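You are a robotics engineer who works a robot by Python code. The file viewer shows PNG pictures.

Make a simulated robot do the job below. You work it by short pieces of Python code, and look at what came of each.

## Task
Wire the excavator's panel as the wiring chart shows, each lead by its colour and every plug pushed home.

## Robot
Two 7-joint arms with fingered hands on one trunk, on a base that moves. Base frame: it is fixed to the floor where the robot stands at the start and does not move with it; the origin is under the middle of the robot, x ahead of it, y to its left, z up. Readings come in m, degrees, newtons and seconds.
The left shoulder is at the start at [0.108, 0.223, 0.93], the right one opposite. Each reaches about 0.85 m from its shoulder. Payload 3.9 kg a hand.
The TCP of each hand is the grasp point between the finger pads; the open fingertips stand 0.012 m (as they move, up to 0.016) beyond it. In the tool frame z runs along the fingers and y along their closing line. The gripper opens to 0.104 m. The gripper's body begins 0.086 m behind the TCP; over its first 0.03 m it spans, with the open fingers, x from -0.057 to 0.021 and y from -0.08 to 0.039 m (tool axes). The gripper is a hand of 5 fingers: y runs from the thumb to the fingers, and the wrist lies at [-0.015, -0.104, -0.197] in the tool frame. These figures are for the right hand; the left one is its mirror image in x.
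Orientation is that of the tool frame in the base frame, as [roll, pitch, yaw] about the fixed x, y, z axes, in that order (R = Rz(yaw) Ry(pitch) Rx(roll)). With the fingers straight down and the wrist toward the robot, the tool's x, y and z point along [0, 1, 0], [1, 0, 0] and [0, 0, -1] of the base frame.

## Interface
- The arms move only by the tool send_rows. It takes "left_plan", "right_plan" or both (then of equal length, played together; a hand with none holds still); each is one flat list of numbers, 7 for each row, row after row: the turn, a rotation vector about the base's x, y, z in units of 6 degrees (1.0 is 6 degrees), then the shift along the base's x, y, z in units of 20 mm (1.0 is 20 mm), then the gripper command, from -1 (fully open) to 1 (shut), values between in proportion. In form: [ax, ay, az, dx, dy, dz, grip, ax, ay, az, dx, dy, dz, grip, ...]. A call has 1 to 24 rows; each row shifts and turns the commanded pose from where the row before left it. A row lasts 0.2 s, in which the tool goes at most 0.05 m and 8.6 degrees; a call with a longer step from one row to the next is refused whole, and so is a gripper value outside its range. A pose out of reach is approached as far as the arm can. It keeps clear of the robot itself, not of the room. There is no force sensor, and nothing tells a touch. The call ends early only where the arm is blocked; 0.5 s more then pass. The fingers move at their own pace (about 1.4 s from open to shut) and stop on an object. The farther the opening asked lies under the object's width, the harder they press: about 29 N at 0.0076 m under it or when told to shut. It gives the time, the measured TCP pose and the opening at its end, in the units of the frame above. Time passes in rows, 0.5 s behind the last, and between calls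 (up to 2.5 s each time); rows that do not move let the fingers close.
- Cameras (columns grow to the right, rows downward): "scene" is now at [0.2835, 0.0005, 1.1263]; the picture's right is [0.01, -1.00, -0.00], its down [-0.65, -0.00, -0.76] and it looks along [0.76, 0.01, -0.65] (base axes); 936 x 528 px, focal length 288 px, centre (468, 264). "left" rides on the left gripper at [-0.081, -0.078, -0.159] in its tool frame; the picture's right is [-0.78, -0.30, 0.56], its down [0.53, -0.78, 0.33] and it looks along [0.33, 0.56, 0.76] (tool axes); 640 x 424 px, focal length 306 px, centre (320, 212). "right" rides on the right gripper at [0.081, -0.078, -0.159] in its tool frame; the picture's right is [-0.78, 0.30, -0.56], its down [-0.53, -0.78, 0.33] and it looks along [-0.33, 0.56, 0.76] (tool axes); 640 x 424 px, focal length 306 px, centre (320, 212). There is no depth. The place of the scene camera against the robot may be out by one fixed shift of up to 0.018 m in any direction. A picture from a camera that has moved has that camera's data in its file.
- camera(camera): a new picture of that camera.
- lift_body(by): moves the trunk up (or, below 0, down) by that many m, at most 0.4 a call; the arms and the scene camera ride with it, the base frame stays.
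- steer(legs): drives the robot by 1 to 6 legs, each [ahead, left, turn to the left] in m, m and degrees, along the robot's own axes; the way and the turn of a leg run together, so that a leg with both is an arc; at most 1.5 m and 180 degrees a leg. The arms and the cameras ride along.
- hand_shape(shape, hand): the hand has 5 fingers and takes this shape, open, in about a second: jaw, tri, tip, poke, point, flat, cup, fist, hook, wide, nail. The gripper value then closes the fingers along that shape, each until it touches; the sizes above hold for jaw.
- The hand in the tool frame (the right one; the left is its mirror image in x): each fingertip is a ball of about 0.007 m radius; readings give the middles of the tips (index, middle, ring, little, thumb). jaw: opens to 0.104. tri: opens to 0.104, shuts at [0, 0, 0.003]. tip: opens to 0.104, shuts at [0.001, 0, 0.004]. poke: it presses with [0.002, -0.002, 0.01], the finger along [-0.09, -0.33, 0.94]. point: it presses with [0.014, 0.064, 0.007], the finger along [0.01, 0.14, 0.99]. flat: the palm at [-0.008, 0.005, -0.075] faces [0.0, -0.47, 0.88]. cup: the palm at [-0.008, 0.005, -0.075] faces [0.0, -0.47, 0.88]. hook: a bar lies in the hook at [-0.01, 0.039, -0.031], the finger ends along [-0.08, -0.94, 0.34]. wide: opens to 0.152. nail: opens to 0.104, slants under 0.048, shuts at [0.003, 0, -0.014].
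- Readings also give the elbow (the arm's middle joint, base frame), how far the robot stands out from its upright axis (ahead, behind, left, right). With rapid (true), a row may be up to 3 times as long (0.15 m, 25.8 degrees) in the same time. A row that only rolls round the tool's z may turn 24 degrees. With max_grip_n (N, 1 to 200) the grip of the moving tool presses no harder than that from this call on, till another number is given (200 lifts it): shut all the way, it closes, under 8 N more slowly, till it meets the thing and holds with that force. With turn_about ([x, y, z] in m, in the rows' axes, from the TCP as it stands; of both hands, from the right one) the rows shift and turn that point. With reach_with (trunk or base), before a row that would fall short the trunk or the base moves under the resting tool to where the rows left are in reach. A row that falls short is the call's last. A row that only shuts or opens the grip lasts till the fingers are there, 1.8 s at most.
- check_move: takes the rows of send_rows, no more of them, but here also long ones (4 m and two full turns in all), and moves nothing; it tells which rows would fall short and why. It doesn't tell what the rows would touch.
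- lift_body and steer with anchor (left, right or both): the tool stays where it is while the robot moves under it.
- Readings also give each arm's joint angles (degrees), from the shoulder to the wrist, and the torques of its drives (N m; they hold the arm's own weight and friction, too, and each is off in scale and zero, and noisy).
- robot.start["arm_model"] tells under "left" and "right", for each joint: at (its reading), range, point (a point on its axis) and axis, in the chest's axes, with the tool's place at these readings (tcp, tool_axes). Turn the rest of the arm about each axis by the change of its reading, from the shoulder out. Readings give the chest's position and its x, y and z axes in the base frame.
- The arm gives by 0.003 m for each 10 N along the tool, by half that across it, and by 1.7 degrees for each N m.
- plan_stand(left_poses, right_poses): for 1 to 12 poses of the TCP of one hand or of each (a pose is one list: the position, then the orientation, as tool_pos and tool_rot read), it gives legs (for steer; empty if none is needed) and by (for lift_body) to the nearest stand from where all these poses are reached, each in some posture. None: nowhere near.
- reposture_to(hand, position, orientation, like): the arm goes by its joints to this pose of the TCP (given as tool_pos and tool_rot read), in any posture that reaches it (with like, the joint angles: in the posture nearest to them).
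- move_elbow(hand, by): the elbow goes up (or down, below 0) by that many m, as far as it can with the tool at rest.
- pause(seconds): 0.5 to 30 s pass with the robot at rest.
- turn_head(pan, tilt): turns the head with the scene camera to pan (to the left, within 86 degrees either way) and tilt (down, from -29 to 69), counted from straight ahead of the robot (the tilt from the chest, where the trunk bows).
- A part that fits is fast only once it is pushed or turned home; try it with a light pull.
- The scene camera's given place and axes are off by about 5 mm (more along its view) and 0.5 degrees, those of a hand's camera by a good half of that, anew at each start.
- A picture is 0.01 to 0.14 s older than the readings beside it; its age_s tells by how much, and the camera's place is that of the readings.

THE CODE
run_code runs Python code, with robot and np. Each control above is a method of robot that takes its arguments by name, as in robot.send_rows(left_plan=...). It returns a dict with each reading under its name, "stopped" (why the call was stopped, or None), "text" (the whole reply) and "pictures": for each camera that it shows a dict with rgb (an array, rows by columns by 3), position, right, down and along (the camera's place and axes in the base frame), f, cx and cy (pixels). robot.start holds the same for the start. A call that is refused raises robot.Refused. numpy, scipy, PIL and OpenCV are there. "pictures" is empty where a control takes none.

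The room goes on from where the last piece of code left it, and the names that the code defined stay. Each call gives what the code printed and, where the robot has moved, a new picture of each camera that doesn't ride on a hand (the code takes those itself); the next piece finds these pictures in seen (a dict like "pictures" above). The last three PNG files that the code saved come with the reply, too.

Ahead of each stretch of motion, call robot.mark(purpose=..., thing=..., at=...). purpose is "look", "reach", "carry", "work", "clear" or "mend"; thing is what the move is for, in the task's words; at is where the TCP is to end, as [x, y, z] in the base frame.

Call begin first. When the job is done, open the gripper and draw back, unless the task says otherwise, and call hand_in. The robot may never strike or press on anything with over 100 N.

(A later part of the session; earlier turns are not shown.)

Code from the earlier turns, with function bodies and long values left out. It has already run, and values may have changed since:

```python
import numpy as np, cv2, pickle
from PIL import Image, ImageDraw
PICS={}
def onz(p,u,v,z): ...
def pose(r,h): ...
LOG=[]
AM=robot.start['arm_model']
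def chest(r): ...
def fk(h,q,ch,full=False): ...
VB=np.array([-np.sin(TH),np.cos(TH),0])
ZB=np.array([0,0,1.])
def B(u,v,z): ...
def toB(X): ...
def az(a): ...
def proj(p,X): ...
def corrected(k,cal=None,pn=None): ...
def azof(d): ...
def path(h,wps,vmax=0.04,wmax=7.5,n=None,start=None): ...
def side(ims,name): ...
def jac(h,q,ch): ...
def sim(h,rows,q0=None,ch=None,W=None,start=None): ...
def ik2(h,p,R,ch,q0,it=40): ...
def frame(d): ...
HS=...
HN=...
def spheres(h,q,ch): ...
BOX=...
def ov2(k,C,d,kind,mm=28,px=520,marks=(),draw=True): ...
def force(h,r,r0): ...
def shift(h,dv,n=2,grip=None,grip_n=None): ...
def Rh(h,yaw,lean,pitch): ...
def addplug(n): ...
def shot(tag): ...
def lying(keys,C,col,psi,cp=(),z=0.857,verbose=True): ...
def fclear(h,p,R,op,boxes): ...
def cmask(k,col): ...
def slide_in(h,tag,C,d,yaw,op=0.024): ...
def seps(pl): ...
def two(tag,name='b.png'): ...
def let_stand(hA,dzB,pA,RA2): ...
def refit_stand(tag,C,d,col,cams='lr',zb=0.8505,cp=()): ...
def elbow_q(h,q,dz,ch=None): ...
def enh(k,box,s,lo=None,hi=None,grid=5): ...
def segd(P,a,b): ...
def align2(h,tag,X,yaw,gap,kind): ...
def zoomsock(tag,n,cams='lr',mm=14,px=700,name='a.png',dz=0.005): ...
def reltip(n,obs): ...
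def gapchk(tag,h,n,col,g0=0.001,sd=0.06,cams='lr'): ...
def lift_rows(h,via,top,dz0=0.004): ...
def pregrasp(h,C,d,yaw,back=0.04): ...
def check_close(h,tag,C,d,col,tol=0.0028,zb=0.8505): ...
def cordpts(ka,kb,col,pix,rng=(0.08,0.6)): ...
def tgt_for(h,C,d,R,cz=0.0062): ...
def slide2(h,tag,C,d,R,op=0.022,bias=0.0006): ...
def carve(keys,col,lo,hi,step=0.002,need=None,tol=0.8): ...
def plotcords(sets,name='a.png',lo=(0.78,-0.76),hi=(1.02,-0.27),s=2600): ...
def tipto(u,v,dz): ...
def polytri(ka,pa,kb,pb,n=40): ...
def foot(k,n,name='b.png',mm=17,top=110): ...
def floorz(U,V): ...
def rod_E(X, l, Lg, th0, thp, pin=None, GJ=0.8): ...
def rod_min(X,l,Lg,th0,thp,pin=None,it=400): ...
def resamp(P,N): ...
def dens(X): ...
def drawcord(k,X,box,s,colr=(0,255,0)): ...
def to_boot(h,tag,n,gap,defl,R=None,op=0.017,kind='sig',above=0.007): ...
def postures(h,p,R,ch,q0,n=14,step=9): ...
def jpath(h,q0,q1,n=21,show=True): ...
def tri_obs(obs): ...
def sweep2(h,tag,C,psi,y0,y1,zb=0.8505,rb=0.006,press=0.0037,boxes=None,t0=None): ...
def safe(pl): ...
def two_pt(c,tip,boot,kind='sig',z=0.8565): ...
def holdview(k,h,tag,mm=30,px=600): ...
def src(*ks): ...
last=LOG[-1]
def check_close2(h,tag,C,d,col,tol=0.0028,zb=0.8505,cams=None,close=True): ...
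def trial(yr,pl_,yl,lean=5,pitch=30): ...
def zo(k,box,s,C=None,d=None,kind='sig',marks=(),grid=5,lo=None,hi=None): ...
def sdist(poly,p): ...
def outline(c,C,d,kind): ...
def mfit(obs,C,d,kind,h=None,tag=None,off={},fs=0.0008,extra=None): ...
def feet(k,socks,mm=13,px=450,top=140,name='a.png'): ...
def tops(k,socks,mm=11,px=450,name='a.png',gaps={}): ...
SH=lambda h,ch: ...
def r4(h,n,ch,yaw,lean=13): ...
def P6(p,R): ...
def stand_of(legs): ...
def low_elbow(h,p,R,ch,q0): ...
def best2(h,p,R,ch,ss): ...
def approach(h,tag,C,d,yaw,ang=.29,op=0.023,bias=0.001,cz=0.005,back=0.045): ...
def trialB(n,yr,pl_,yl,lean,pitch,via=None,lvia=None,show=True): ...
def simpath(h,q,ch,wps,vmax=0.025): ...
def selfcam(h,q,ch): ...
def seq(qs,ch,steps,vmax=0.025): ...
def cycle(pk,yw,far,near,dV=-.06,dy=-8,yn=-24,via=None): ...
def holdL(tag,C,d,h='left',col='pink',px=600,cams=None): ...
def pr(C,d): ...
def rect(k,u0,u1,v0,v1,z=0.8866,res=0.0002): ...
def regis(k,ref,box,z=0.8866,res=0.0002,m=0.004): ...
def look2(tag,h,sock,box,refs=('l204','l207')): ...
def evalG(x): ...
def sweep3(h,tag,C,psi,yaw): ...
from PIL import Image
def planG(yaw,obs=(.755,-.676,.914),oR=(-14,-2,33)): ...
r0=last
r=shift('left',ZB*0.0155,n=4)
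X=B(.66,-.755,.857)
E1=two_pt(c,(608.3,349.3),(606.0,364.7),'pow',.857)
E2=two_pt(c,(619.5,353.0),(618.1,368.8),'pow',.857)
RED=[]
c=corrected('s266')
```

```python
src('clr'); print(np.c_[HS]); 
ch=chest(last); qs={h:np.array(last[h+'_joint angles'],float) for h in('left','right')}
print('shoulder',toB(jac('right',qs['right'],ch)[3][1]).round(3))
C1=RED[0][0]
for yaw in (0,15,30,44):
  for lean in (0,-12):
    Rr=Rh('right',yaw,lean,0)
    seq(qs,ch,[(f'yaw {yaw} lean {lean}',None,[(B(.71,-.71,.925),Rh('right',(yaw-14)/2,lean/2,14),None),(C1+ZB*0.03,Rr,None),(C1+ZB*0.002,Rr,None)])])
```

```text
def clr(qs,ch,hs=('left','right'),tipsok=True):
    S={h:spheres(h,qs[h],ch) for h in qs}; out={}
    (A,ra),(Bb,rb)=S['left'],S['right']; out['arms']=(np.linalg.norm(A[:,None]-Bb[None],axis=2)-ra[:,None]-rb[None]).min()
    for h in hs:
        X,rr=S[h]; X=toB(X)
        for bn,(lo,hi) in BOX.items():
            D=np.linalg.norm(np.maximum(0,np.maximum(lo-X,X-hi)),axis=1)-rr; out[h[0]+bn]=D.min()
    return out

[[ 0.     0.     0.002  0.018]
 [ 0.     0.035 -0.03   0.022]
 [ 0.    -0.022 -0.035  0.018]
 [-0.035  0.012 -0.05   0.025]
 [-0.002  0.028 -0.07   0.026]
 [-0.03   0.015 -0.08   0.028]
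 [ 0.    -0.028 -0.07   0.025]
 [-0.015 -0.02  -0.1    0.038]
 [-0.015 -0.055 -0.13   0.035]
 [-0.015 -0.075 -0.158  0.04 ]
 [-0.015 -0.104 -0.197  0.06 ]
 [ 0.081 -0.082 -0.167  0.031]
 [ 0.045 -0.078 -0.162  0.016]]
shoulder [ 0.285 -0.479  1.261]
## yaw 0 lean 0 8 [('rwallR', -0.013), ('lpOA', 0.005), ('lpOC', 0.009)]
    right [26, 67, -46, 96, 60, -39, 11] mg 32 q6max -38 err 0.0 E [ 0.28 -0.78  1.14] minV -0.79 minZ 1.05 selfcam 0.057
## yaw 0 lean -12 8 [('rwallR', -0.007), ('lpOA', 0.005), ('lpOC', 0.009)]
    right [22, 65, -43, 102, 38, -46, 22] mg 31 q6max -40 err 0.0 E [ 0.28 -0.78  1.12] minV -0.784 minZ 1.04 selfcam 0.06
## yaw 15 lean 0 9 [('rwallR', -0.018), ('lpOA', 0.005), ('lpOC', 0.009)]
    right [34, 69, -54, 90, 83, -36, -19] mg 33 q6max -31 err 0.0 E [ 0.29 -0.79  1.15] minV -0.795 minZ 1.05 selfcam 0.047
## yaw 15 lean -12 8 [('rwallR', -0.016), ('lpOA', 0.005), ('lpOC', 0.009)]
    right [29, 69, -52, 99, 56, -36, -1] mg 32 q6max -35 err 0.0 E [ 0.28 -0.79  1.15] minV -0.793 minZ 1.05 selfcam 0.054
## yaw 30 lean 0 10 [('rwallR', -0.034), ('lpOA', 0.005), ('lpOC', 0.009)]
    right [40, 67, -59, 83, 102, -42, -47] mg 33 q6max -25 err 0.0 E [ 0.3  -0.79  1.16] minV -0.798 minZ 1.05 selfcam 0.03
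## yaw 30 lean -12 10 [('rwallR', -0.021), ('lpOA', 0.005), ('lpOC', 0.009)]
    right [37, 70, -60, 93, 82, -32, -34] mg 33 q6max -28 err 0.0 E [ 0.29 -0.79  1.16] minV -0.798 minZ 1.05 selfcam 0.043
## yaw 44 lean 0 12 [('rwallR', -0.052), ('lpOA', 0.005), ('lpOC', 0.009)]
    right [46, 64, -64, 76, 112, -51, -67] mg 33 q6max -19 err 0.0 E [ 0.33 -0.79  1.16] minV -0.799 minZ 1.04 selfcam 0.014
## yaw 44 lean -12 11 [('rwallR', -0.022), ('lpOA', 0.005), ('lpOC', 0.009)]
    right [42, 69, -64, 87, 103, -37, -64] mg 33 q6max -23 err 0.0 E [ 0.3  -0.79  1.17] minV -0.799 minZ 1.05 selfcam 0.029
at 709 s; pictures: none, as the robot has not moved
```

```python
def swivel(h,p,R,q0,ch,step=3,N=90):
    lo,hi=np.array(AM[h]['range']).T; q0,n,P=ik2(h,p,R,ch,q0,100); out=[]
    if n>1e-3: return []
    for sg in (1,-1):
        q=q0.copy(); nprev=None; L_=[]
        for i in range(N):
            J,_,_,P=jac(h,q,ch); nv=np.linalg.svd(J)[2][-1]
            if nprev is None:
                P2=jac(h,q+nv*0.5,ch)[3]; nv=nv*np.sign(P2[3][2]-P[3][2])*sg
            elif nv@nprev<0: nv=-nv
            nprev=nv; q2=q+nv*step
            if (q2<lo+3).any() or (q2>hi-3).any(): break
            q,e,P=ik2(h,p,R,ch,q2); L_.append(q.copy())
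        out=(out+[q0]+L_) if sg==1 else (L_[::-1]+out)
    return out
def wallc(h,q,ch):
    X,rr=spheres(h,q,ch); D=toB(X)[:,1]+.857-rr; return D.min(),HN[D.argmin()]
for yaw,lean in ((10,0),(20,-8),(30,-10),(44,-12),(44,-18)):
    S=swivel('right',C1+ZB*.002,Rh('right',yaw,lean,0),[37,70,-60,93,82,-32,-34],ch)
    print('yaw',yaw,'lean',lean)
    for q in S[::8]:
        w=wallc('right',q,ch)
        print('   ',q.round().astype(int).tolist(),toB(jac('right',q,ch)[3][3]).round(2),'wall',round(w[0],3),w[1],'cam',round(selfcam('right',q,ch),3))
```

```text
yaw 10 lean 0
    [64, -16, 95, 92, -29, -91, -109] [ 0.58 -0.49  1.12] wall 0.013 wrist cam -0.026
    [53, -15, 81, 92, -18, -95, -98] [ 0.55 -0.48  1.07] wall 0.013 wrist cam -0.039
    [43, -12, 67, 92, -7, -98, -87] [ 0.52 -0.49  1.03] wall 0.013 wrist cam -0.044
    [33, -7, 54, 92, 6, -98, -75] [ 0.47 -0.5   0.99] wall 0.013 wrist cam -0.037
    [25, 0, 42, 92, 18, -95, -63] [ 0.43 -0.53  0.97] wall 0.013 wrist cam -0.021
    [18, 10, 31, 92, 30, -90, -51] [ 0.38 -0.57  0.96] wall 0.013 wrist cam -0.005
    [12, 21, 19, 92, 41, -83, -41] [ 0.33 -0.62  0.97] wall 0.013 wrist cam 0.009
    [9, 33, 8, 92, 51, -73, -31] [ 0.3  -0.67  0.99] wall 0.013 wrist cam 0.022
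    [9, 45, -5, 92, 59, -62, -23] [ 0.28 -0.72  1.03] wall 0.013 wrist cam 0.034
    [12, 56, -20, 92, 67, -51, -16] [ 0.27 -0.75  1.08] wall 0.013 wrist cam 0.042
    [21, 64, -37, 92, 72, -42, -11] [ 0.28 -0.78  1.12] wall 0.013 wrist cam 0.048
    [33, 69, -55, 92, 76, -35, -8] [ 0.29 -0.79  1.16] wall 0.002 elbow cam 0.051
    [47, 71, -73, 92, 79, -30, -6] [ 0.3  -0.8   1.18] wall -0.005 elbow cam 0.053
    [62, 72, -92, 92, 82, -25, -4] [ 0.31 -0.8   1.2 ] wall -0.009 elbow cam 0.055
    [76, 71, -110, 92, 85, -20, -3] [ 0.32 -0.8   1.22] wall -0.011 elbow cam 0.056
    [89, 68, -128, 92, 89, -14, -2] [ 0.34 -0.8   1.25] wall -0.011 elbow cam 0.057
yaw 20 lean -8
    [63, -17, 94, 94, -27, -91, -121] [ 0.58 -0.48  1.11] wall 0.022 wrist cam -0.014
    [52, -17, 80, 94, -16, -96, -110] [ 0.55 -0.47  1.07] wall 0.022 wrist cam -0.03
    [41, -13, 66, 94, -5, -98, -98] [ 0.51 -0.48  1.02] wall 0.022 wrist cam -0.042
    [31, -8, 53, 94, 7, -98, -86] [ 0.47 -0.5   0.99] wall 0.022 wrist cam -0.044
    [23, 0, 41, 94, 19, -95, -74] [ 0.42 -0.53  0.97] wall 0.022 wrist cam -0.033
    [16, 10, 29, 94, 31, -89, -63] [ 0.37 -0.57  0.96] wall 0.022 wrist cam -0.016
    [11, 21, 18, 94, 41, -81, -52] [ 0.33 -0.62  0.97] wall 0.022 wrist cam 0.001
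    [8, 33, 7, 94, 51, -72, -42] [ 0.29 -0.67  0.99] wall 0.022 wrist cam 0.015
    [8, 46, -6, 94, 59, -61, -33] [ 0.27 -0.72  1.04] wall 0.022 wrist cam 0.027
    [12, 57, -21, 94, 65, -50, -26] [ 0.27 -0.75  1.08] wall 0.022 wrist cam 0.037
    [21, 65, -38, 94, 70, -41, -21] [ 0.27 -0.78  1.13] wall 0.014 elbow cam 0.044
    [33, 70, -56, 94, 73, -34, -18] [ 0.28 -0.79  1.16] wall 0.002 elbow cam 0.049
    [47, 72, -74, 94, 76, -29, -15] [ 0.3  -0.8   1.18] wall -0.005 elbow cam 0.051
    [62, 72, -92, 94, 78, -24, -12] [ 0.31 -0.8   1.2 ] wall -0.009 elbow cam 0.053
    [76, 71, -111, 94, 79, -19, -9] [ 0.32 -0.8   1.22] wall -0.011 elbow cam 0.055
    [90, 69, -129, 94, 81, -13, -6] [ 0.34 -0.8   1.25] wall -0.011 elbow cam 0.056
yaw 30 lean -10
    [63, -15, 93, 92, -28, -96, -129] [ 0.58 -0.49  1.11] wall 0.011 wrist cam -0.008
    [52, -15, 80, 92, -16, -100, -119] [ 0.55 -0.48  1.07] wall 0.011 wrist cam -0.023
    [42, -12, 66, 92, -4, -102, -107] [ 0.51 -0.49  1.02] wall 0.011 wrist cam -0.039
    [32, -6, 54, 92, 9, -101, -96] [ 0.47 -0.51  0.99] wall 0.011 wrist cam -0.049
    [24, 1, 42, 92, 21, -98, -84] [ 0.42 -0.54  0.97] wall 0.011 wrist cam -0.046
    [17, 11, 30, 92, 34, -93, -73] [ 0.38 -0.58  0.96] wall 0.011 wrist cam -0.03
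    [12, 22, 19, 92, 45, -84, -63] [ 0.33 -0.62  0.97] wall 0.011 wrist cam -0.012
    [9, 34, 7, 92, 56, -74, -54] [ 0.3  -0.67  1.  ] wall 0.011 wrist cam 0.004
    [9, 46, -5, 92, 65, -63, -47] [ 0.28 -0.72  1.04] wall 0.011 wrist cam 0.017
    [13, 57, -20, 92, 73, -51, -42] [ 0.27 -0.75  1.08] wall 0.011 wrist cam 0.027
    [22, 65, -37, 92, 79, -42, -39] [ 0.28 -0.78  1.13] wall 0.011 wrist cam 0.035
    [34, 69, -55, 92, 85, -35, -37] [ 0.29 -0.79  1.16] wall 0.002 elbow cam 0.04
    [47, 71, -74, 92, 89, -29, -37] [ 0.3  -0.8   1.18] wall -0.005 elbow cam 0.043
    [62, 72, -92, 92, 94, -25, -37] [ 0.31 -0.8   1.2 ] wall -0.009 elbow cam 0.046
    [76, 71, -110, 92, 99, -20, -38] [ 0.32 -0.8   1.22] wall -0.011 elbow cam 0.048
    [88, 69, -127, 92, 108, -15, -43] [ 0.34 -0.8   1.24] wall -0.011 elbow cam 0.051
    [97, 66, -140, 92, 122, -10, -52] [ 0.35 -0.8   1.26] wall -0.008 elbow cam 0.052
yaw 44 lean -12
    [62, -12, 91, 87, -30, -102, -139] [ 0.57 -0.51  1.11] wall -0.007 wrist cam -0.001
    [52, -11, 78, 87, -17, -106, -129] [ 0.55 -0.5   1.06] wall -0.007 wrist cam -0.013
    [42, -8, 65, 87, -3, -108, -118] [ 0.51 -0.51  1.02] wall -0.007 wrist cam -0.028
    [34, -3, 53, 87, 11, -107, -107] [ 0.47 -0.53  0.99] wall -0.007 wrist cam -0.043
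    [26, 4, 41, 87, 25, -104, -96] [ 0.43 -0.55  0.97] wall -0.007 wrist cam -0.052
    [20, 13, 30, 87, 39, -97, -86] [ 0.38 -0.59  0.97] wall -0.007 wrist cam -0.046
    [15, 23, 18, 87, 51, -89, -77] [ 0.34 -0.63  0.98] wall -0.007 wrist cam -0.029
    [12, 35, 7, 87, 63, -78, -70] [ 0.31 -0.68  1.  ] wall -0.007 wrist cam -0.012
    [12, 46, -6, 87, 74, -67, -65] [ 0.29 -0.72  1.04] wall -0.007 wrist cam 0.003
    [16, 57, -22, 87, 83, -56, -63] [ 0.28 -0.76  1.09] wall -0.007 wrist cam 0.014
    [24, 64, -38, 87, 92, -46, -62] [ 0.29 -0.78  1.13] wall -0.007 wrist cam 0.022
    [36, 68, -56, 87, 100, -40, -63] [ 0.29 -0.79  1.16] wall -0.007 wrist cam 0.028
    [49, 70, -74, 87, 106, -34, -65] [ 0.3  -0.8   1.18] wall -0.007 wrist cam 0.032
    [62, 71, -92, 87, 114, -30, -68] [ 0.31 -0.8   1.2 ] wall -0.008 elbow cam 0.035
    [75, 70, -109, 87, 123, -26, -73] [ 0.33 -0.8   1.22] wall -0.01 elbow cam 0.038
    [86, 68, -124, 87, 134, -22, -81] [ 0.34 -0.8   1.24] wall -0.01 elbow cam 0.041
    [95, 65, -137, 87, 149, -19, -91] [ 0.35 -0.8   1.26] wall -0.008 elbow cam 0.043
yaw 44 lean -18
    [60, -15, 91, 92, -24, -101, -144] [ 0.57 -0.49  1.1 ] wall 0.007 wrist cam 0.003
    [50, -14, 78, 92, -12, -104, -133] [ 0.54 -0.49  1.05] wall 0.007 wrist cam -0.007
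    [40, -10, 65, 92, 1, -105, -121] [ 0.5  -0.5   1.02] wall 0.007 wrist cam -0.021
    [31, -5, 53, 92, 14, -104, -110] [ 0.46 -0.51  0.98] wall 0.007 wrist cam -0.036
    [23, 3, 41, 92, 27, -100, -99] [ 0.41 -0.54  0.96] wall 0.007 wrist cam -0.044
    [16, 12, 30, 92, 39, -93, -88] [ 0.36 -0.58  0.96] wall 0.007 wrist cam -0.038
    [11, 23, 19, 92, 51, -84, -79] [ 0.32 -0.63  0.97] wall 0.007 wrist cam -0.022
    [8, 35, 7, 92, 61, -72, -71] [ 0.29 -0.68  1.  ] wall 0.007 wrist cam -0.005
    [7, 47, -6, 92, 71, -60, -65] [ 0.27 -0.72  1.04] wall 0.007 wrist cam 0.009
    [11, 58, -20, 92, 79, -49, -62] [ 0.27 -0.76  1.09] wall 0.007 wrist cam 0.021
    [20, 66, -38, 92, 87, -40, -60] [ 0.27 -0.78  1.13] wall 0.007 wrist cam 0.029
    [33, 70, -55, 92, 93, -33, -60] [ 0.28 -0.79  1.16] wall 0.001 elbow cam 0.035
    [46, 72, -74, 92, 98, -28, -61] [ 0.29 -0.8   1.18] wall -0.005 elbow cam 0.039
    [60, 73, -91, 92, 104, -23, -63] [ 0.3 -0.8  1.2] wall -0.009 elbow cam 0.042
    [74, 72, -109, 92, 112, -19, -67] [ 0.31 -0.8   1.22] wall -0.011 elbow cam 0.045
    [86, 70, -124, 92, 123, -15, -74] [ 0.33 -0.8   1.24] wall -0.011 elbow cam 0.047
    [94, 68, -136, 92, 138, -12, -86] [ 0.34 -0.8   1.25] wall -0.01 elbow cam 0.05
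    [98, 65, -143, 92, 155, -10, -100] [ 0.35 -0.8   1.27] wall -0.008 elbow cam 0.051
at 709 s; pictures: none, as the robot has not moved
```

```python
C2=RED[1][0]
for yaw,lean in ((-135,0),(-120,0)):
    Rr=Rh('right',yaw,lean,0)
    q1=seq(qs,ch,[(f'yaw {yaw} lean {lean}',None,[(B(.72,-.69,.93),Rh('right',-45,0,18),None),(B(.68,-.74,.915),Rh('right',-95,0,5),None),(C2+ZB*0.03,Rr,None),(C2+ZB*0.002,Rr,None)])])
    S=swivel('right',C2+ZB*.002,Rr,q1['right'],ch)
    for q in S[::8]:
        w=wallc('right',q,ch)
        print('   ',q.round().astype(int).tolist(),toB(jac('right',q,ch)[3][3]).round(2),'wall',round(w[0],3),w[1],'cam',round(selfcam('right',q,ch),3))
```

```text
## yaw -135 lean 0 19 [('lpOA', 0.005), ('lpOC', 0.009), ('lpID', 0.02)]
    right [31, 1, 15, 76, -46, -111, 91] mg 0 q6max -43 err 0.0 E [ 0.46 -0.54  0.99] minV -0.702 minZ 0.98 selfcam 0.057
    [31, 1, 15, 76, -46, -111, 91] [ 0.46 -0.54  0.99] wall 0.041 fing cam 0.059
    [35, -8, 28, 76, -61, -103, 85] [ 0.49 -0.5   1.  ] wall 0.041 fing cam 0.063
    [40, -16, 43, 76, -74, -94, 81] [ 0.52 -0.46  1.03] wall 0.041 fing cam 0.066
## yaw -120 lean 0 17 [('lpOA', 0.005), ('lpOC', 0.009), ('arms', 0.019)]
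    right [25, 9, 4, 84, -33, -111, 86] mg 0 q6max -43 err 0.0 E [ 0.42 -0.57  0.97] minV -0.702 minZ 0.97 selfcam 0.057
    [37, -19, 43, 84, -72, -85, 65] [ 0.5  -0.44  1.02] wall 0.035 fing cam 0.068
    [30, -11, 29, 84, -60, -95, 70] [ 0.47 -0.47  0.99] wall 0.035 fing cam 0.065
    [26, -1, 16, 84, -47, -104, 77] [ 0.44 -0.52  0.98] wall 0.035 fing cam 0.062
    [25, 9, 4, 84, -33, -111, 86] [ 0.42 -0.57  0.97] wall 0.035 fing cam 0.059
at 709 s; pictures: none, as the robot has not moved
```

```python
for yaw in (-135,-120):
    Rr=Rh('right',yaw,0,0)
    for seed in ([60,40,-80,76,20,-90,150],[70,30,-100,76,40,-70,165],[50,45,-60,76,10,-100,140]):
        S=swivel('right',C2+ZB*.002,Rr,seed,ch)
        if S: break
    print(yaw)
    for q in S[::4]:
        w=wallc('right',q,ch)
        print('   ',q.round().astype(int).tolist(),toB(jac('right',q,ch)[3][3]).round(2),'wall',round(w[0],3),w[1],'cam',round(selfcam('right',q,ch),3))
```

```text
-135
    [52, 44, -66, 76, 46, -112, 146] [ 0.42 -0.74  1.11] wall 0.041 fing cam 0.046
    [57, 45, -75, 76, 51, -109, 149] [ 0.43 -0.74  1.13] wall 0.041 fing cam 0.047
    [62, 46, -83, 76, 57, -106, 152] [ 0.44 -0.75  1.15] wall 0.041 fing cam 0.047
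    [67, 46, -92, 76, 62, -102, 154] [ 0.44 -0.75  1.17] wall 0.041 fing cam 0.048
    [73, 46, -100, 76, 67, -99, 155] [ 0.45 -0.75  1.18] wall 0.04 elbow cam 0.048
    [78, 45, -109, 76, 72, -95, 157] [ 0.46 -0.75  1.2 ] wall 0.041 fing cam 0.049
    [83, 43, -118, 76, 77, -91, 158] [ 0.47 -0.75  1.22] wall 0.041 fing cam 0.05
    [87, 41, -126, 76, 82, -87, 159] [ 0.48 -0.74  1.24] wall 0.041 fing cam 0.051
    [91, 38, -135, 76, 88, -82, 159] [ 0.49 -0.73  1.25] wall 0.041 fing cam 0.053
    [95, 35, -143, 76, 93, -78, 159] [ 0.5  -0.72  1.27] wall 0.041 fing cam 0.054
-120
    [43, 44, -54, 84, 31, -111, 131] [ 0.4  -0.73  1.09] wall 0.035 fing cam 0.053
    [48, 46, -63, 84, 37, -109, 135] [ 0.4  -0.74  1.11] wall 0.035 fing cam 0.053
    [53, 48, -71, 84, 42, -106, 138] [ 0.41 -0.75  1.12] wall 0.035 fing cam 0.053
    [58, 49, -79, 84, 47, -104, 141] [ 0.42 -0.76  1.14] wall 0.035 fing cam 0.053
    [64, 49, -88, 84, 52, -101, 144] [ 0.42 -0.76  1.16] wall 0.033 elbow cam 0.053
    [70, 49, -97, 84, 57, -97, 146] [ 0.43 -0.76  1.18] wall 0.031 elbow cam 0.054
    [75, 48, -105, 84, 61, -94, 148] [ 0.44 -0.76  1.2 ] wall 0.031 elbow cam 0.054
    [81, 47, -114, 84, 65, -90, 150] [ 0.45 -0.76  1.21] wall 0.033 elbow cam 0.055
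    [86, 45, -123, 84, 70, -86, 152] [ 0.46 -0.75  1.23] wall 0.035 fing cam 0.055
    [91, 43, -131, 84, 75, -82, 153] [ 0.47 -0.75  1.25] wall 0.035 fing cam 0.056
    [95, 39, -139, 84, 80, -77, 154] [ 0.49 -0.74  1.27] wall 0.035 fing cam 0.057
at 709 s; pictures: none, as the robot has not moved
```

```python
qT,e,_=ik2('right',C2+ZB*.045,Rh('right',-132,0,0),ch,[70,46,-96,76,65,-100,155],100); print(qT.round(),e)
q0=qs['right']
for s in np.linspace(0,1,11):
    q=q0+(qT-q0)*s; p,R=fk('right',q,ch); w=wallc('right',q,ch)
    print(round(s,1),toB(p).round(3),'E',toB(jac('right',q,ch)[3][3]).round(2),'wall',round(w[0],3),w[1],'cam',round(selfcam('right',q,ch),3))
# by rows, low elbow
for nm,wp in {'a':[(B(.72,-.68,.93),Rh('right',-45,8,15),None),(B(.68,-.73,.92),Rh('right',-95,12,-5),None),(C2+ZB*0.03,Rh('right',-132,2,0),None),(C2+ZB*0.002,Rh('right',-132,0,0),None)],
              'b':[(B(.70,-.70,.94),Rh('right',-30,8,0),None),(B(.67,-.74,.93),Rh('right',-80,20,-10),None),(B(.655,-.765,.91),Rh('right',-130,15,-10),None),(C2+ZB*0.03,Rh('right',-135,2,0),None),(C2+ZB*0.002,Rh('right',-135,0,0),None)]}.items():
    seq(qs,ch,[(nm,None,wp)])
```

```text
[  75.   49.  -96.   83.   65. -105.  153.] 1.4326373493641949e-05
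0.0 [ 0.753 -0.676  0.917] E [ 0.27 -0.71  1.02] wall 0.086 elbow cam 0.07
0.1 [ 0.763 -0.66   0.896] E [ 0.29 -0.71  1.03] wall 0.079 elbow cam 0.072
0.2 [ 0.767 -0.648  0.878] E [ 0.32 -0.72  1.04] wall 0.072 elbow cam 0.073
0.3 [ 0.767 -0.642  0.863] E [ 0.34 -0.73  1.05] wall 0.065 elbow cam 0.074
0.4 [ 0.761 -0.643  0.851] E [ 0.36 -0.73  1.07] wall 0.059 elbow cam 0.074
0.5 [ 0.752 -0.651  0.843] E [ 0.38 -0.74  1.09] wall 0.053 elbow cam 0.072
0.6 [ 0.739 -0.667  0.841] E [ 0.4  -0.75  1.1 ] wall 0.047 elbow cam 0.07
0.7 [ 0.722 -0.688  0.845] E [ 0.41 -0.75  1.13] wall 0.042 elbow cam 0.066
0.8 [ 0.702 -0.714  0.856] E [ 0.42 -0.75  1.15] wall 0.037 elbow cam 0.061
0.9 [ 0.679 -0.742  0.875] E [ 0.43 -0.76  1.17] wall 0.033 elbow cam 0.054
1.0 [ 0.654 -0.77   0.901] E [ 0.44 -0.76  1.2 ] wall 0.03 elbow cam 0.047
## a 19 [('lpOA', 0.005), ('lpOC', 0.009), ('lpID', 0.02)]
    right [29, 4, 11, 78, -41, -113, 91] mg 0 q6max -43 err 0.0 E [ 0.45 -0.55  0.99] minV -0.703 minZ 0.97 selfcam 0.057
## b 23 [('lpOA', 0.005), ('lpOC', 0.009), ('lpID', 0.02)]
    right [51, 43, -64, 76, 44, -113, 146] mg 0 q6max -42 err 0.0 E [ 0.42 -0.74  1.11] minV -0.755 minZ 1.02 selfcam 0.044
at 709 s; pictures: none, as the robot has not moved
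```

```python
import time
lo_,hi_=np.array(AM['right']['range']).T
def evalp(wp,q0=qs['right'],vmax=0.025):
    rows=path('right',wp,start=fk('right',q0,ch),vmax=vmax); o=sim('right',rows,q0=q0,ch=ch)
    mg=min(np.minimum(x[0]-lo_,hi_-x[0]).min() for x in o); ev=min(x[1][1] for x in o)
    return len(rows),round(mg),round(ev,3),o[-1][0].round().astype(int).tolist(),o[-1][1].round(2),round(min(wallc('right',x[0],ch)[0] for x in o),3),round(max(x[0][5] for x in o))
t0=time.time()
for yawT,leanT in ((-130,0),(-125,3)):
  for l1,p1,l2,p2 in [(8,0,20,-10),(15,-10,25,-20),(15,0,30,-10),(20,-10,30,-25),(5,-15,15,-25),(20,10,35,0),(25,0,35,-15)]:
    wp=[(B(.71,-.70,.935),Rh('right',-25,l1,p1),None),(B(.675,-.74,.925),Rh('right',-75,l2,p2),None),(C2+ZB*0.03,Rh('right',yawT,leanT,0),None),(C2+ZB*0.002,Rh('right',yawT,leanT,0),None)]
    print(yawT,(l1,p1,l2,p2),evalp(wp))
print(time.time()-t0)
```

```text
-130 (8, 0, 20, -10) (22, 0, np.float64(-0.76), [49, 44, -62, 79, 40, -112, 141], array([ 0.42, -0.74,  1.1 ]), np.float64(0.032), -42)
-130 (15, -10, 25, -20) (24, 1, np.float64(-0.766), [50, 44, -64, 79, 42, -112, 142], array([ 0.42, -0.74,  1.11]), np.float64(0.026), -41)
-130 (15, 0, 30, -10) (23, 0, np.float64(-0.768), [49, 44, -61, 79, 40, -112, 141], array([ 0.42, -0.74,  1.1 ]), np.float64(0.024), -41)
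-130 (20, -10, 30, -25) (25, 1, np.float64(-0.771), [50, 44, -63, 79, 41, -112, 142], array([ 0.42, -0.74,  1.11]), np.float64(0.021), -41)
-130 (5, -15, 15, -25) (24, 1, np.float64(-0.754), [50, 44, -63, 79, 41, -112, 142], array([ 0.42, -0.74,  1.11]), np.float64(0.03), -42)
-130 (20, 10, 35, 0) (22, 1, np.float64(-0.771), [50, 44, -63, 79, 41, -112, 142], array([ 0.42, -0.74,  1.11]), np.float64(0.021), -39)
-130 (25, 0, 35, -15) (24, 1, np.float64(-0.777), [51, 45, -65, 79, 43, -111, 143], array([ 0.42, -0.74,  1.11]), np.float64(0.015), -40)
-125 (8, 0, 20, -10) (21, 1, np.float64(-0.76), [44, 45, -56, 84, 33, -112, 138], array([ 0.4 , -0.74,  1.09]), np.float64(0.032), -42)
-125 (15, -10, 25, -20) (23, 0, np.float64(-0.766), [42, 44, -53, 84, 31, -113, 136], array([ 0.4 , -0.73,  1.08]), np.float64(0.026), -41)
-125 (15, 0, 30, -10) (22, 0, np.float64(-0.768), [43, 44, -55, 84, 32, -112, 137], array([ 0.4 , -0.73,  1.09]), np.float64(0.024), -41)
-125 (20, -10, 30, -25) (24, 1, np.float64(-0.771), [44, 45, -56, 84, 33, -112, 138], array([ 0.4 , -0.74,  1.09]), np.float64(0.021), -41)
-125 (5, -15, 15, -25) (24, 1, np.float64(-0.754), [44, 45, -57, 84, 33, -111, 138], array([ 0.4 , -0.74,  1.09]), np.float64(0.031), -42)
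-125 (20, 10, 35, 0) (21, 0, np.float64(-0.771), [44, 44, -56, 84, 33, -112, 138], array([ 0.4 , -0.74,  1.09]), np.float64(0.021), -39)
-125 (25, 0, 35, -15) (23, 0, np.float64(-0.777), [42, 44, -54, 84, 31, -112, 137], array([ 0.4 , -0.73,  1.09]), np.float64(0.015), -40)
2.2546017169952393
at 709 s; pictures: none, as the robot has not moved
```

```python
for dz in (0.08,0.14,0.2):
    qe=elbow_q('right',qs['right'],dz,ch)
    wp=[(B(.71,-.70,.93),Rh('right',-35,5,12),None),(B(.675,-.745,.915),Rh('right',-85,8,0),None),(C2+ZB*0.03,Rh('right',-130,0,0),None),(C2+ZB*0.002,Rh('right',-130,0,0),None)]
    print(dz,evalp(wp,qe))
print('midway')
wp1=[(B(.72,-.695,.925),Rh('right',-35,4,18),None),(B(.69,-.725,.92),Rh('right',-70,8,0),None)]
print(evalp(wp1)); qm=sim('right',path('right',wp1,start=fk('right',qs['right'],ch),vmax=.025),q0=qs['right'],ch=ch)[-1][0]
for dz in (0.1,0.16,0.2):
    qe=elbow_q('right',qm,dz,ch)
    print(dz,evalp([(C2+ZB*0.03,Rh('right',-130,0,0),None),(C2+ZB*0.002,Rh('right',-130,0,0),None)],qe))
print('reposture from midway')
for s in np.linspace(0,1,6):
    q=qm+(qT-qm)*s; p,R=fk('right',q,ch); w=wallc('right',q,ch)
    print(round(s,1),toB(p).round(3),'E',toB(jac('right',q,ch)[3][3]).round(2),'wall',round(w[0],3),w[1],'cam',round(selfcam('right',q,ch),3))
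```

```text
elbow [ 0.299 -0.767  1.105] q [ 26.  60. -57. 110. -21. -44.  87.] minV -0.767
0.08 (19, 0, np.float64(-0.782), [50, 44, -63, 79, 41, -112, 142], array([ 0.42, -0.74,  1.11]), np.float64(0.01), -47)
elbow [ 0.34  -0.788  1.166] q [ 55.  64. -93. 110. -24. -50. 106.] minV -0.788
0.14 (19, 6, np.float64(-0.797), [59, 47, -79, 79, 52, -106, 147], array([ 0.43, -0.75,  1.14]), np.float64(-0.005), -51)
elbow [ 0.391 -0.787  1.225] q [  83.   58. -129.  110.  -25.  -56.  124.] minV -0.791
0.2 (19, 17, np.float64(-0.796), [81, 45, -115, 79, 72, -92, 155], array([ 0.46, -0.75,  1.21]), np.float64(-0.004), -56)
midway
(10, 18, np.float64(-0.708), [17, 33, -14, 110, 5, -97, 72], array([ 0.33, -0.67,  1.  ]), np.float64(0.076), -43)
elbow [ 0.337 -0.762  1.103] q [ 34.  55. -46. 110.  23. -91.  98.] minV -0.762
0.1 (11, 0, np.float64(-0.76), [50, 44, -64, 79, 42, -112, 142], array([ 0.42, -0.74,  1.11]), np.float64(0.032), -94)
elbow [ 0.352 -0.785  1.163] q [ 54.  61. -73. 110.  31. -85. 110.] minV -0.785
0.16 (11, 1, np.float64(-0.784), [52, 45, -66, 79, 44, -111, 143], array([ 0.42, -0.74,  1.11]), np.float64(0.008), -87)
elbow [ 0.367 -0.791  1.203] q [ 71.  62. -94. 110.  36. -80. 117.] minV -0.791
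0.2 (11, 9, np.float64(-0.791), [65, 47, -87, 79, 57, -103, 150], array([ 0.43, -0.75,  1.16]), np.float64(0.001), -82)
reposture from midway
0.0 [ 0.69  -0.725  0.92 ] E [ 0.33 -0.67  1.  ] wall 0.076 mcp cam 0.065
0.2 [ 0.725 -0.672  0.911] E [ 0.37 -0.7   1.03] wall 0.096 elbow cam 0.065
0.4 [ 0.731 -0.65   0.898] E [ 0.41 -0.72  1.07] wall 0.076 elbow cam 0.064
0.6 [ 0.718 -0.664  0.888] E [ 0.43 -0.73  1.11] wall 0.058 elbow cam 0.06
0.8 [ 0.692 -0.708  0.887] E [ 0.44 -0.75  1.15] wall 0.043 elbow cam 0.055
1.0 [ 0.654 -0.77   0.901] E [ 0.44 -0.76  1.2 ] wall 0.03 elbow cam 0.047
at 709 s; pictures: none, as the robot has not moved
```

```python
addplug('OB')
pl0,Rl0=pose(last,'left')
lw=[(pl0+B(0,0,.04),Rl0,None),(pl0+B(-.01,0,.085),Rl0,None),(B(.76,-.46,1.0),Rh('left',-18,17,4),None),(B(.715,-.42,.93),Rh('left',-8,13,6),None)]
for tilt in ((8,-8),(12,-8),(10,-14)):
    rw=[(B(.715,-.695,.93),Rh('right',-22,10,2),None),(B(.68,-.735,.92),Rh('right',-75,18,-12),None),(C2+ZB*0.033,Rh('right',-130,*tilt),None)]
    q1=seq(qs,ch,[('hover',lw,rw)])
    q1['right']=elbow_q('right',q1['right'],0.07,ch)
    q2=seq(q1,ch,[('down',None,[(C2+ZB*0.002,Rh('right',-132,0,0),None)])])
for yh,ph in ((20,10),(30,10),(10,15)):
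    q3=seq(q2,ch,[('up',[(B(.715,-.42,.90),Rh('left',-5,13,4),None)],[(C2+ZB*0.025,Rh('right',-132,0,0),None),(B(.665,-.73,.95),Rh('right',-95,4,-4),None),(B(.68,-.62,1.08),Rh('right',-35,4,3),None),(B(.69,-.50,1.20),Rh('right',yh-10,0,ph),None),(B(.69,-.455,1.225),Rh('right',yh,0,ph),None),(B(.69,-.45,1.199),Rh('right',yh,0,ph),None)])])
```

```text
## hover 21 [('lpOB', -0.018), ('lpOA', 0.005), ('lpOC', 0.009)]
    left [70, 15, -100, 111, 22, -87, 115] mg 28 q6max -44 err 0.0 E [ 0.71 -0.06  1.15] minV -0.107 minZ 1.15 selfcam 0.067
    right [34, 44, -37, 92, 28, -115, 138] mg 0 q6max -41 err 0.0 E [ 0.37 -0.73  1.07] minV -0.763 minZ 1.03 selfcam 0.048
elbow [ 0.372 -0.73   1.069] q [  34.   44.  -37.   92.   28. -115.  138.] minV None
## down 3 [('rwallR', 0.024), ('lpIC', 0.067), ('lpID', 0.07)]
    right [45, 42, -55, 78, 35, -115, 140] mg 0 q6max -114 err 0.0 E [ 0.41 -0.73  1.09] minV -0.732 minZ 1.08 selfcam 0.048
## hover 21 [('lpOB', -0.018), ('lpOA', 0.005), ('lpOC', 0.009)]
    left [70, 15, -100, 111, 22, -87, 115] mg 28 q6max -44 err 0.0 E [ 0.71 -0.06  1.15] minV -0.107 minZ 1.15 selfcam 0.067
    right [30, 43, -33, 95, 23, -115, 138] mg 0 q6max -41 err 0.0 E [ 0.36 -0.72  1.06] minV -0.763 minZ 1.03 selfcam 0.048
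elbow [ 0.364 -0.722  1.055] q [  30.   43.  -33.   95.   23. -115.  138.] minV None
## down 3 [('rwallR', 0.024), ('lpIC', 0.067), ('lpID', 0.07)]
    right [46, 42, -55, 78, 36, -115, 140] mg 0 q6max -114 err 0.0 E [ 0.42 -0.73  1.09] minV -0.732 minZ 1.07 selfcam 0.047
## hover 21 [('lpOB', -0.018), ('lpOA', 0.005), ('lpOC', 0.009)]
    left [70, 15, -100, 111, 22, -87, 115] mg 28 q6max -44 err 0.0 E [ 0.71 -0.06  1.15] minV -0.107 minZ 1.15 selfcam 0.067
    right [25, 37, -18, 95, 18, -115, 129] mg 0 q6max -41 err 0.0 E [ 0.36 -0.7   1.03] minV -0.763 minZ 1.03 selfcam 0.052
elbow [ 0.357 -0.699  1.028] q [  25.   37.  -18.   95.   18. -115.  129.] minV None
## down 4 [('rwallR', 0.022), ('lpIC', 0.067), ('lpID', 0.07)]
    right [45, 42, -55, 78, 35, -115, 140] mg 0 q6max -114 err 0.0 E [ 0.41 -0.73  1.09] minV -0.729 minZ 1.04 selfcam 0.048
## up 25 [('rwallR', -0.015), ('lpIC', 0.059), ('lpID', 0.063)]
    left [67, 14, -101, 107, 21, -86, 117] mg 28 q6max -85 err 0.0 E [ 0.7  -0.07  1.13] minV -0.07 minZ 1.13 selfcam 0.067
    right [82, 46, -55, 130, 71, -83, 44] mg 0 q6max -82 err 0.0 E [ 0.46 -0.76  1.24] minV -0.792 minZ 1.11 selfcam 0.047
## up 26 [('rwallR', -0.016), ('lpIC', 0.059), ('lpID', 0.063)]
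    left [67, 14, -101, 107, 21, -86, 117] mg 28 q6max -85 err 0.0 E [ 0.7  -0.07  1.13] minV -0.07 minZ 1.13 selfcam 0.067
    right [81, 48, -54, 127, 78, -77, 31] mg 0 q6max -76 err 0.0 E [ 0.44 -0.76  1.23] minV -0.793 minZ 1.11 selfcam 0.047
## up 25 [('rwallR', -0.015), ('lpIC', 0.059), ('lpID', 0.063)]
    left [67, 14, -101, 107, 21, -86, 117] mg 28 q6max -85 err 0.0 E [ 0.7  -0.07  1.13] minV -0.07 minZ 1.13 selfcam 0.067
    right [82, 45, -56, 135, 60, -88, 58] mg 0 q6max -87 err 0.0 E [ 0.46 -0.75  1.24] minV -0.792 minZ 1.11 selfcam 0.047
at 709 s; pictures: none, as the robot has not moved
```

```python
RgF=Rh('right',22,-5,0)
hovF=C1+az(-46)*-.02+az(44)*.008+ZB*0.033
for dz in (-0.03,-0.045,-0.06):
    qe=dict(qs); qe['right']=elbow_q('right',qs['right'],dz,ch)
    q1=seq(qe,ch,[('hover',lw,[(B(.71,-.70,.92),Rh('right',0,-4,18),None),(hovF,RgF,None)]),('down',None,[(C1+az(44)*.004+ZB*0.002,RgF,None)])])
    print('   wall',wallc('right',q1['right'],ch))
```

```text
elbow [ 0.261 -0.667  0.993] q [  1.  36. -14. 110.  -3. -37.  39.] minV -0.703
## hover 12 [('lpOB', -0.011), ('rwallR', -0.011), ('lpOA', 0.006)]
    left [70, 15, -100, 111, 22, -87, 115] mg 28 q6max -45 err 0.0 E [ 0.71 -0.07  1.15] minV -0.107 minZ 1.15 selfcam 0.067
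    right [25, 69, -41, 99, 76, -43, -20] mg 32 q6max -34 err 0.0 E [ 0.27 -0.79  1.15] minV -0.788 minZ 1.0 selfcam 0.044
## down 3 [('rwallR', -0.009), ('lpIC', 0.067), ('lpID', 0.07)]
    right [25, 65, -42, 91, 78, -41, -27] mg 46 q6max -41 err 0.0 E [ 0.28 -0.78  1.13] minV -0.786 minZ 1.13 selfcam 0.041
   wall (np.float64(0.011896492810066606), 'elbow')
elbow [ 0.261 -0.644  0.978] q [  0.  31. -10. 110.   0. -37.  30.] minV -0.703
## hover 12 [('lpOB', -0.011), ('rwallR', -0.004), ('lpOA', 0.006)]
    left [70, 15, -100, 111, 22, -87, 115] mg 28 q6max -45 err 0.0 E [ 0.71 -0.07  1.15] minV -0.107 minZ 1.15 selfcam 0.067
    right [19, 67, -33, 99, 74, -46, -21] mg 32 q6max -37 err 0.0 E [ 0.27 -0.78  1.13] minV -0.781 minZ 0.99 selfcam 0.042
## down 3 [('rwallR', -0.003), ('lpIC', 0.067), ('lpID', 0.07)]
    right [20, 62, -34, 91, 76, -45, -29] mg 46 q6max -44 err 0.0 E [ 0.28 -0.77  1.11] minV -0.779 minZ 1.11 selfcam 0.038
   wall (np.float64(0.012078771101409702), 'wrist')
elbow [ 0.264 -0.617  0.964] q [ -1.  25.  -5. 110.   5. -37.  20.] minV -0.703
## hover 12 [('lpOB', -0.011), ('lpOA', 0.006), ('rwallR', 0.008)]
    left [70, 15, -100, 111, 22, -87, 115] mg 28 q6max -45 err 0.0 E [ 0.71 -0.07  1.15] minV -0.107 minZ 1.15 selfcam 0.067
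    right [14, 62, -23, 99, 71, -51, -23] mg 32 q6max -38 err 0.0 E [ 0.26 -0.77  1.11] minV -0.769 minZ 0.97 selfcam 0.038
## down 3 [('rwallR', -0.003), ('lpIC', 0.067), ('lpID', 0.07)]
    right [16, 58, -25, 91, 72, -50, -31] mg 46 q6max -49 err 0.0 E [ 0.28 -0.76  1.09] minV -0.767 minZ 1.09 selfcam 0.035
   wall (np.float64(0.012078770994497778), 'wrist')
at 709 s; pictures: none, as the robot has not moved
```

```python
side([zo('s257',(640,340,720,420),8,grid=5),zo('s257',(530,235,610,315),8,grid=5)],'a.png')
c=corrected('s257')
im=Image.fromarray(PICS['s257']['rgb']).resize((1872,1056),Image.BICUBIC); dr=ImageDraw.Draw(im)
for V,col in ((-.857,(255,0,0)),):
    dr.line([tuple(2*p) for p in proj(c,np.array([B(u,V,.8505) for u in np.linspace(.5,1.15,20)]))],fill=col)
im.crop((1000,400,1500,950)).resize((1000,1100)).save('b.png')
```

```text
at 709 s; pictures: a.png, b.png
```

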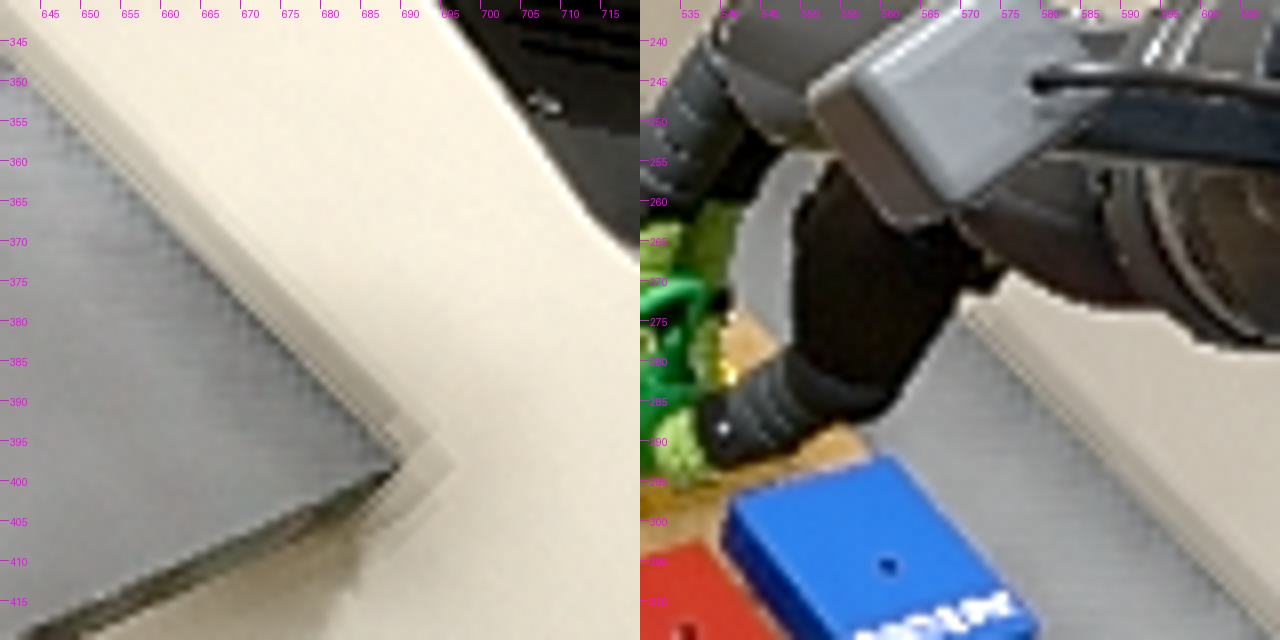

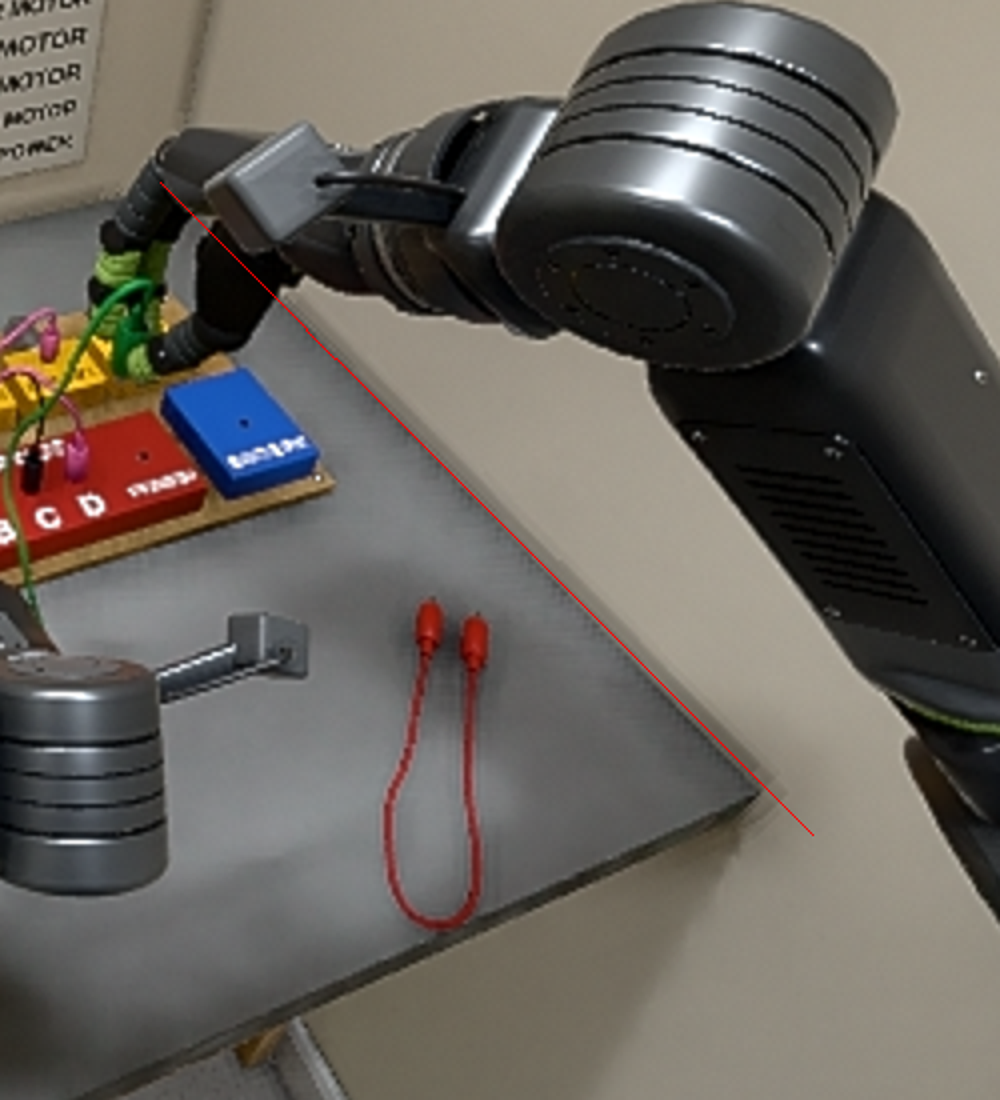

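```python
x=[x for x in LOG if abs(x['t']-674.4)<0.05][0]
p,R,P,A=fk('right',np.array(x['right_joint angles']),chest(x),True); W=P[5]; a=A[5]
c=corrected('s257'); im=Image.fromarray(PICS['s257']['rgb']).resize((936*4,528*4),Image.BICUBIC); dr=ImageDraw.Draw(im)
u,v=frame(a); th=np.linspace(0,2*np.pi,50)
for s in (-.037,.037):
    dr.line([tuple(4*q) for q in proj(c,W+a*s+.038*(np.outer(np.cos(th),u)+np.outer(np.sin(th),v)))],fill=(0,255,0))
im.crop((2300,700,3100,1400)).save('a.png')
qe=dict(qs); qe['right']=elbow_q('right',qs['right'],-0.07,ch)
for yaw,lean in ((22,-5),(22,-7),(20,-5),(25,-7)):
    RgF=Rh('right',yaw,lean,0)
    q1=seq(qe,ch,[('hover',None,[(B(.71,-.70,.92),Rh('right',0,-4,18),None),(hovF,RgF,None),(C1+az(44)*.004+ZB*0.002,RgF,None)])])
    p,R,P,A=fk('right',q1['right'],ch,True); av=abs(A[5]@VB); print('   wrist V',toB(P[5])[1].round(3),'gap',round(toB(P[5])[1]+.853-.04*np.sqrt(1-av**2)-.04*av,3))
```

```text
elbow [ 0.269 -0.594  0.954] q [ -1.  21.  -1. 110.   8. -37.  12.] minV -0.703
## hover 9 [('lpOB', -0.018), ('rwallR', -0.003), ('lpOA', 0.005)]
    right [13, 54, -18, 91, 69, -54, -32] mg 32 q6max -40 err 0.0 E [ 0.28 -0.75  1.07] minV -0.756 minZ 0.97 selfcam 0.031
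   wrist V -0.785 gap 0.019
## hover 9 [('lpOB', -0.018), ('rwallR', 0.003), ('lpOA', 0.005)]
    right [12, 54, -18, 93, 67, -53, -31] mg 32 q6max -40 err 0.0 E [ 0.27 -0.75  1.07] minV -0.756 minZ 0.97 selfcam 0.033
   wrist V -0.779 gap 0.027
## hover 9 [('lpOB', -0.018), ('rwallR', 0.0), ('lpOA', 0.005)]
    right [12, 54, -17, 92, 67, -54, -29] mg 32 q6max -40 err 0.0 E [ 0.28 -0.75  1.07] minV -0.755 minZ 0.97 selfcam 0.033
   wrist V -0.782 gap 0.023
## hover 10 [('lpOB', -0.018), ('rwallR', -0.002), ('lpOA', 0.005)]
    right [13, 55, -18, 92, 70, -54, -36] mg 32 q6max -40 err 0.0 E [ 0.28 -0.75  1.08] minV -0.758 minZ 0.96 selfcam 0.03
   wrist V -0.784 gap 0.02
at 709 s; pictures: a.png
```

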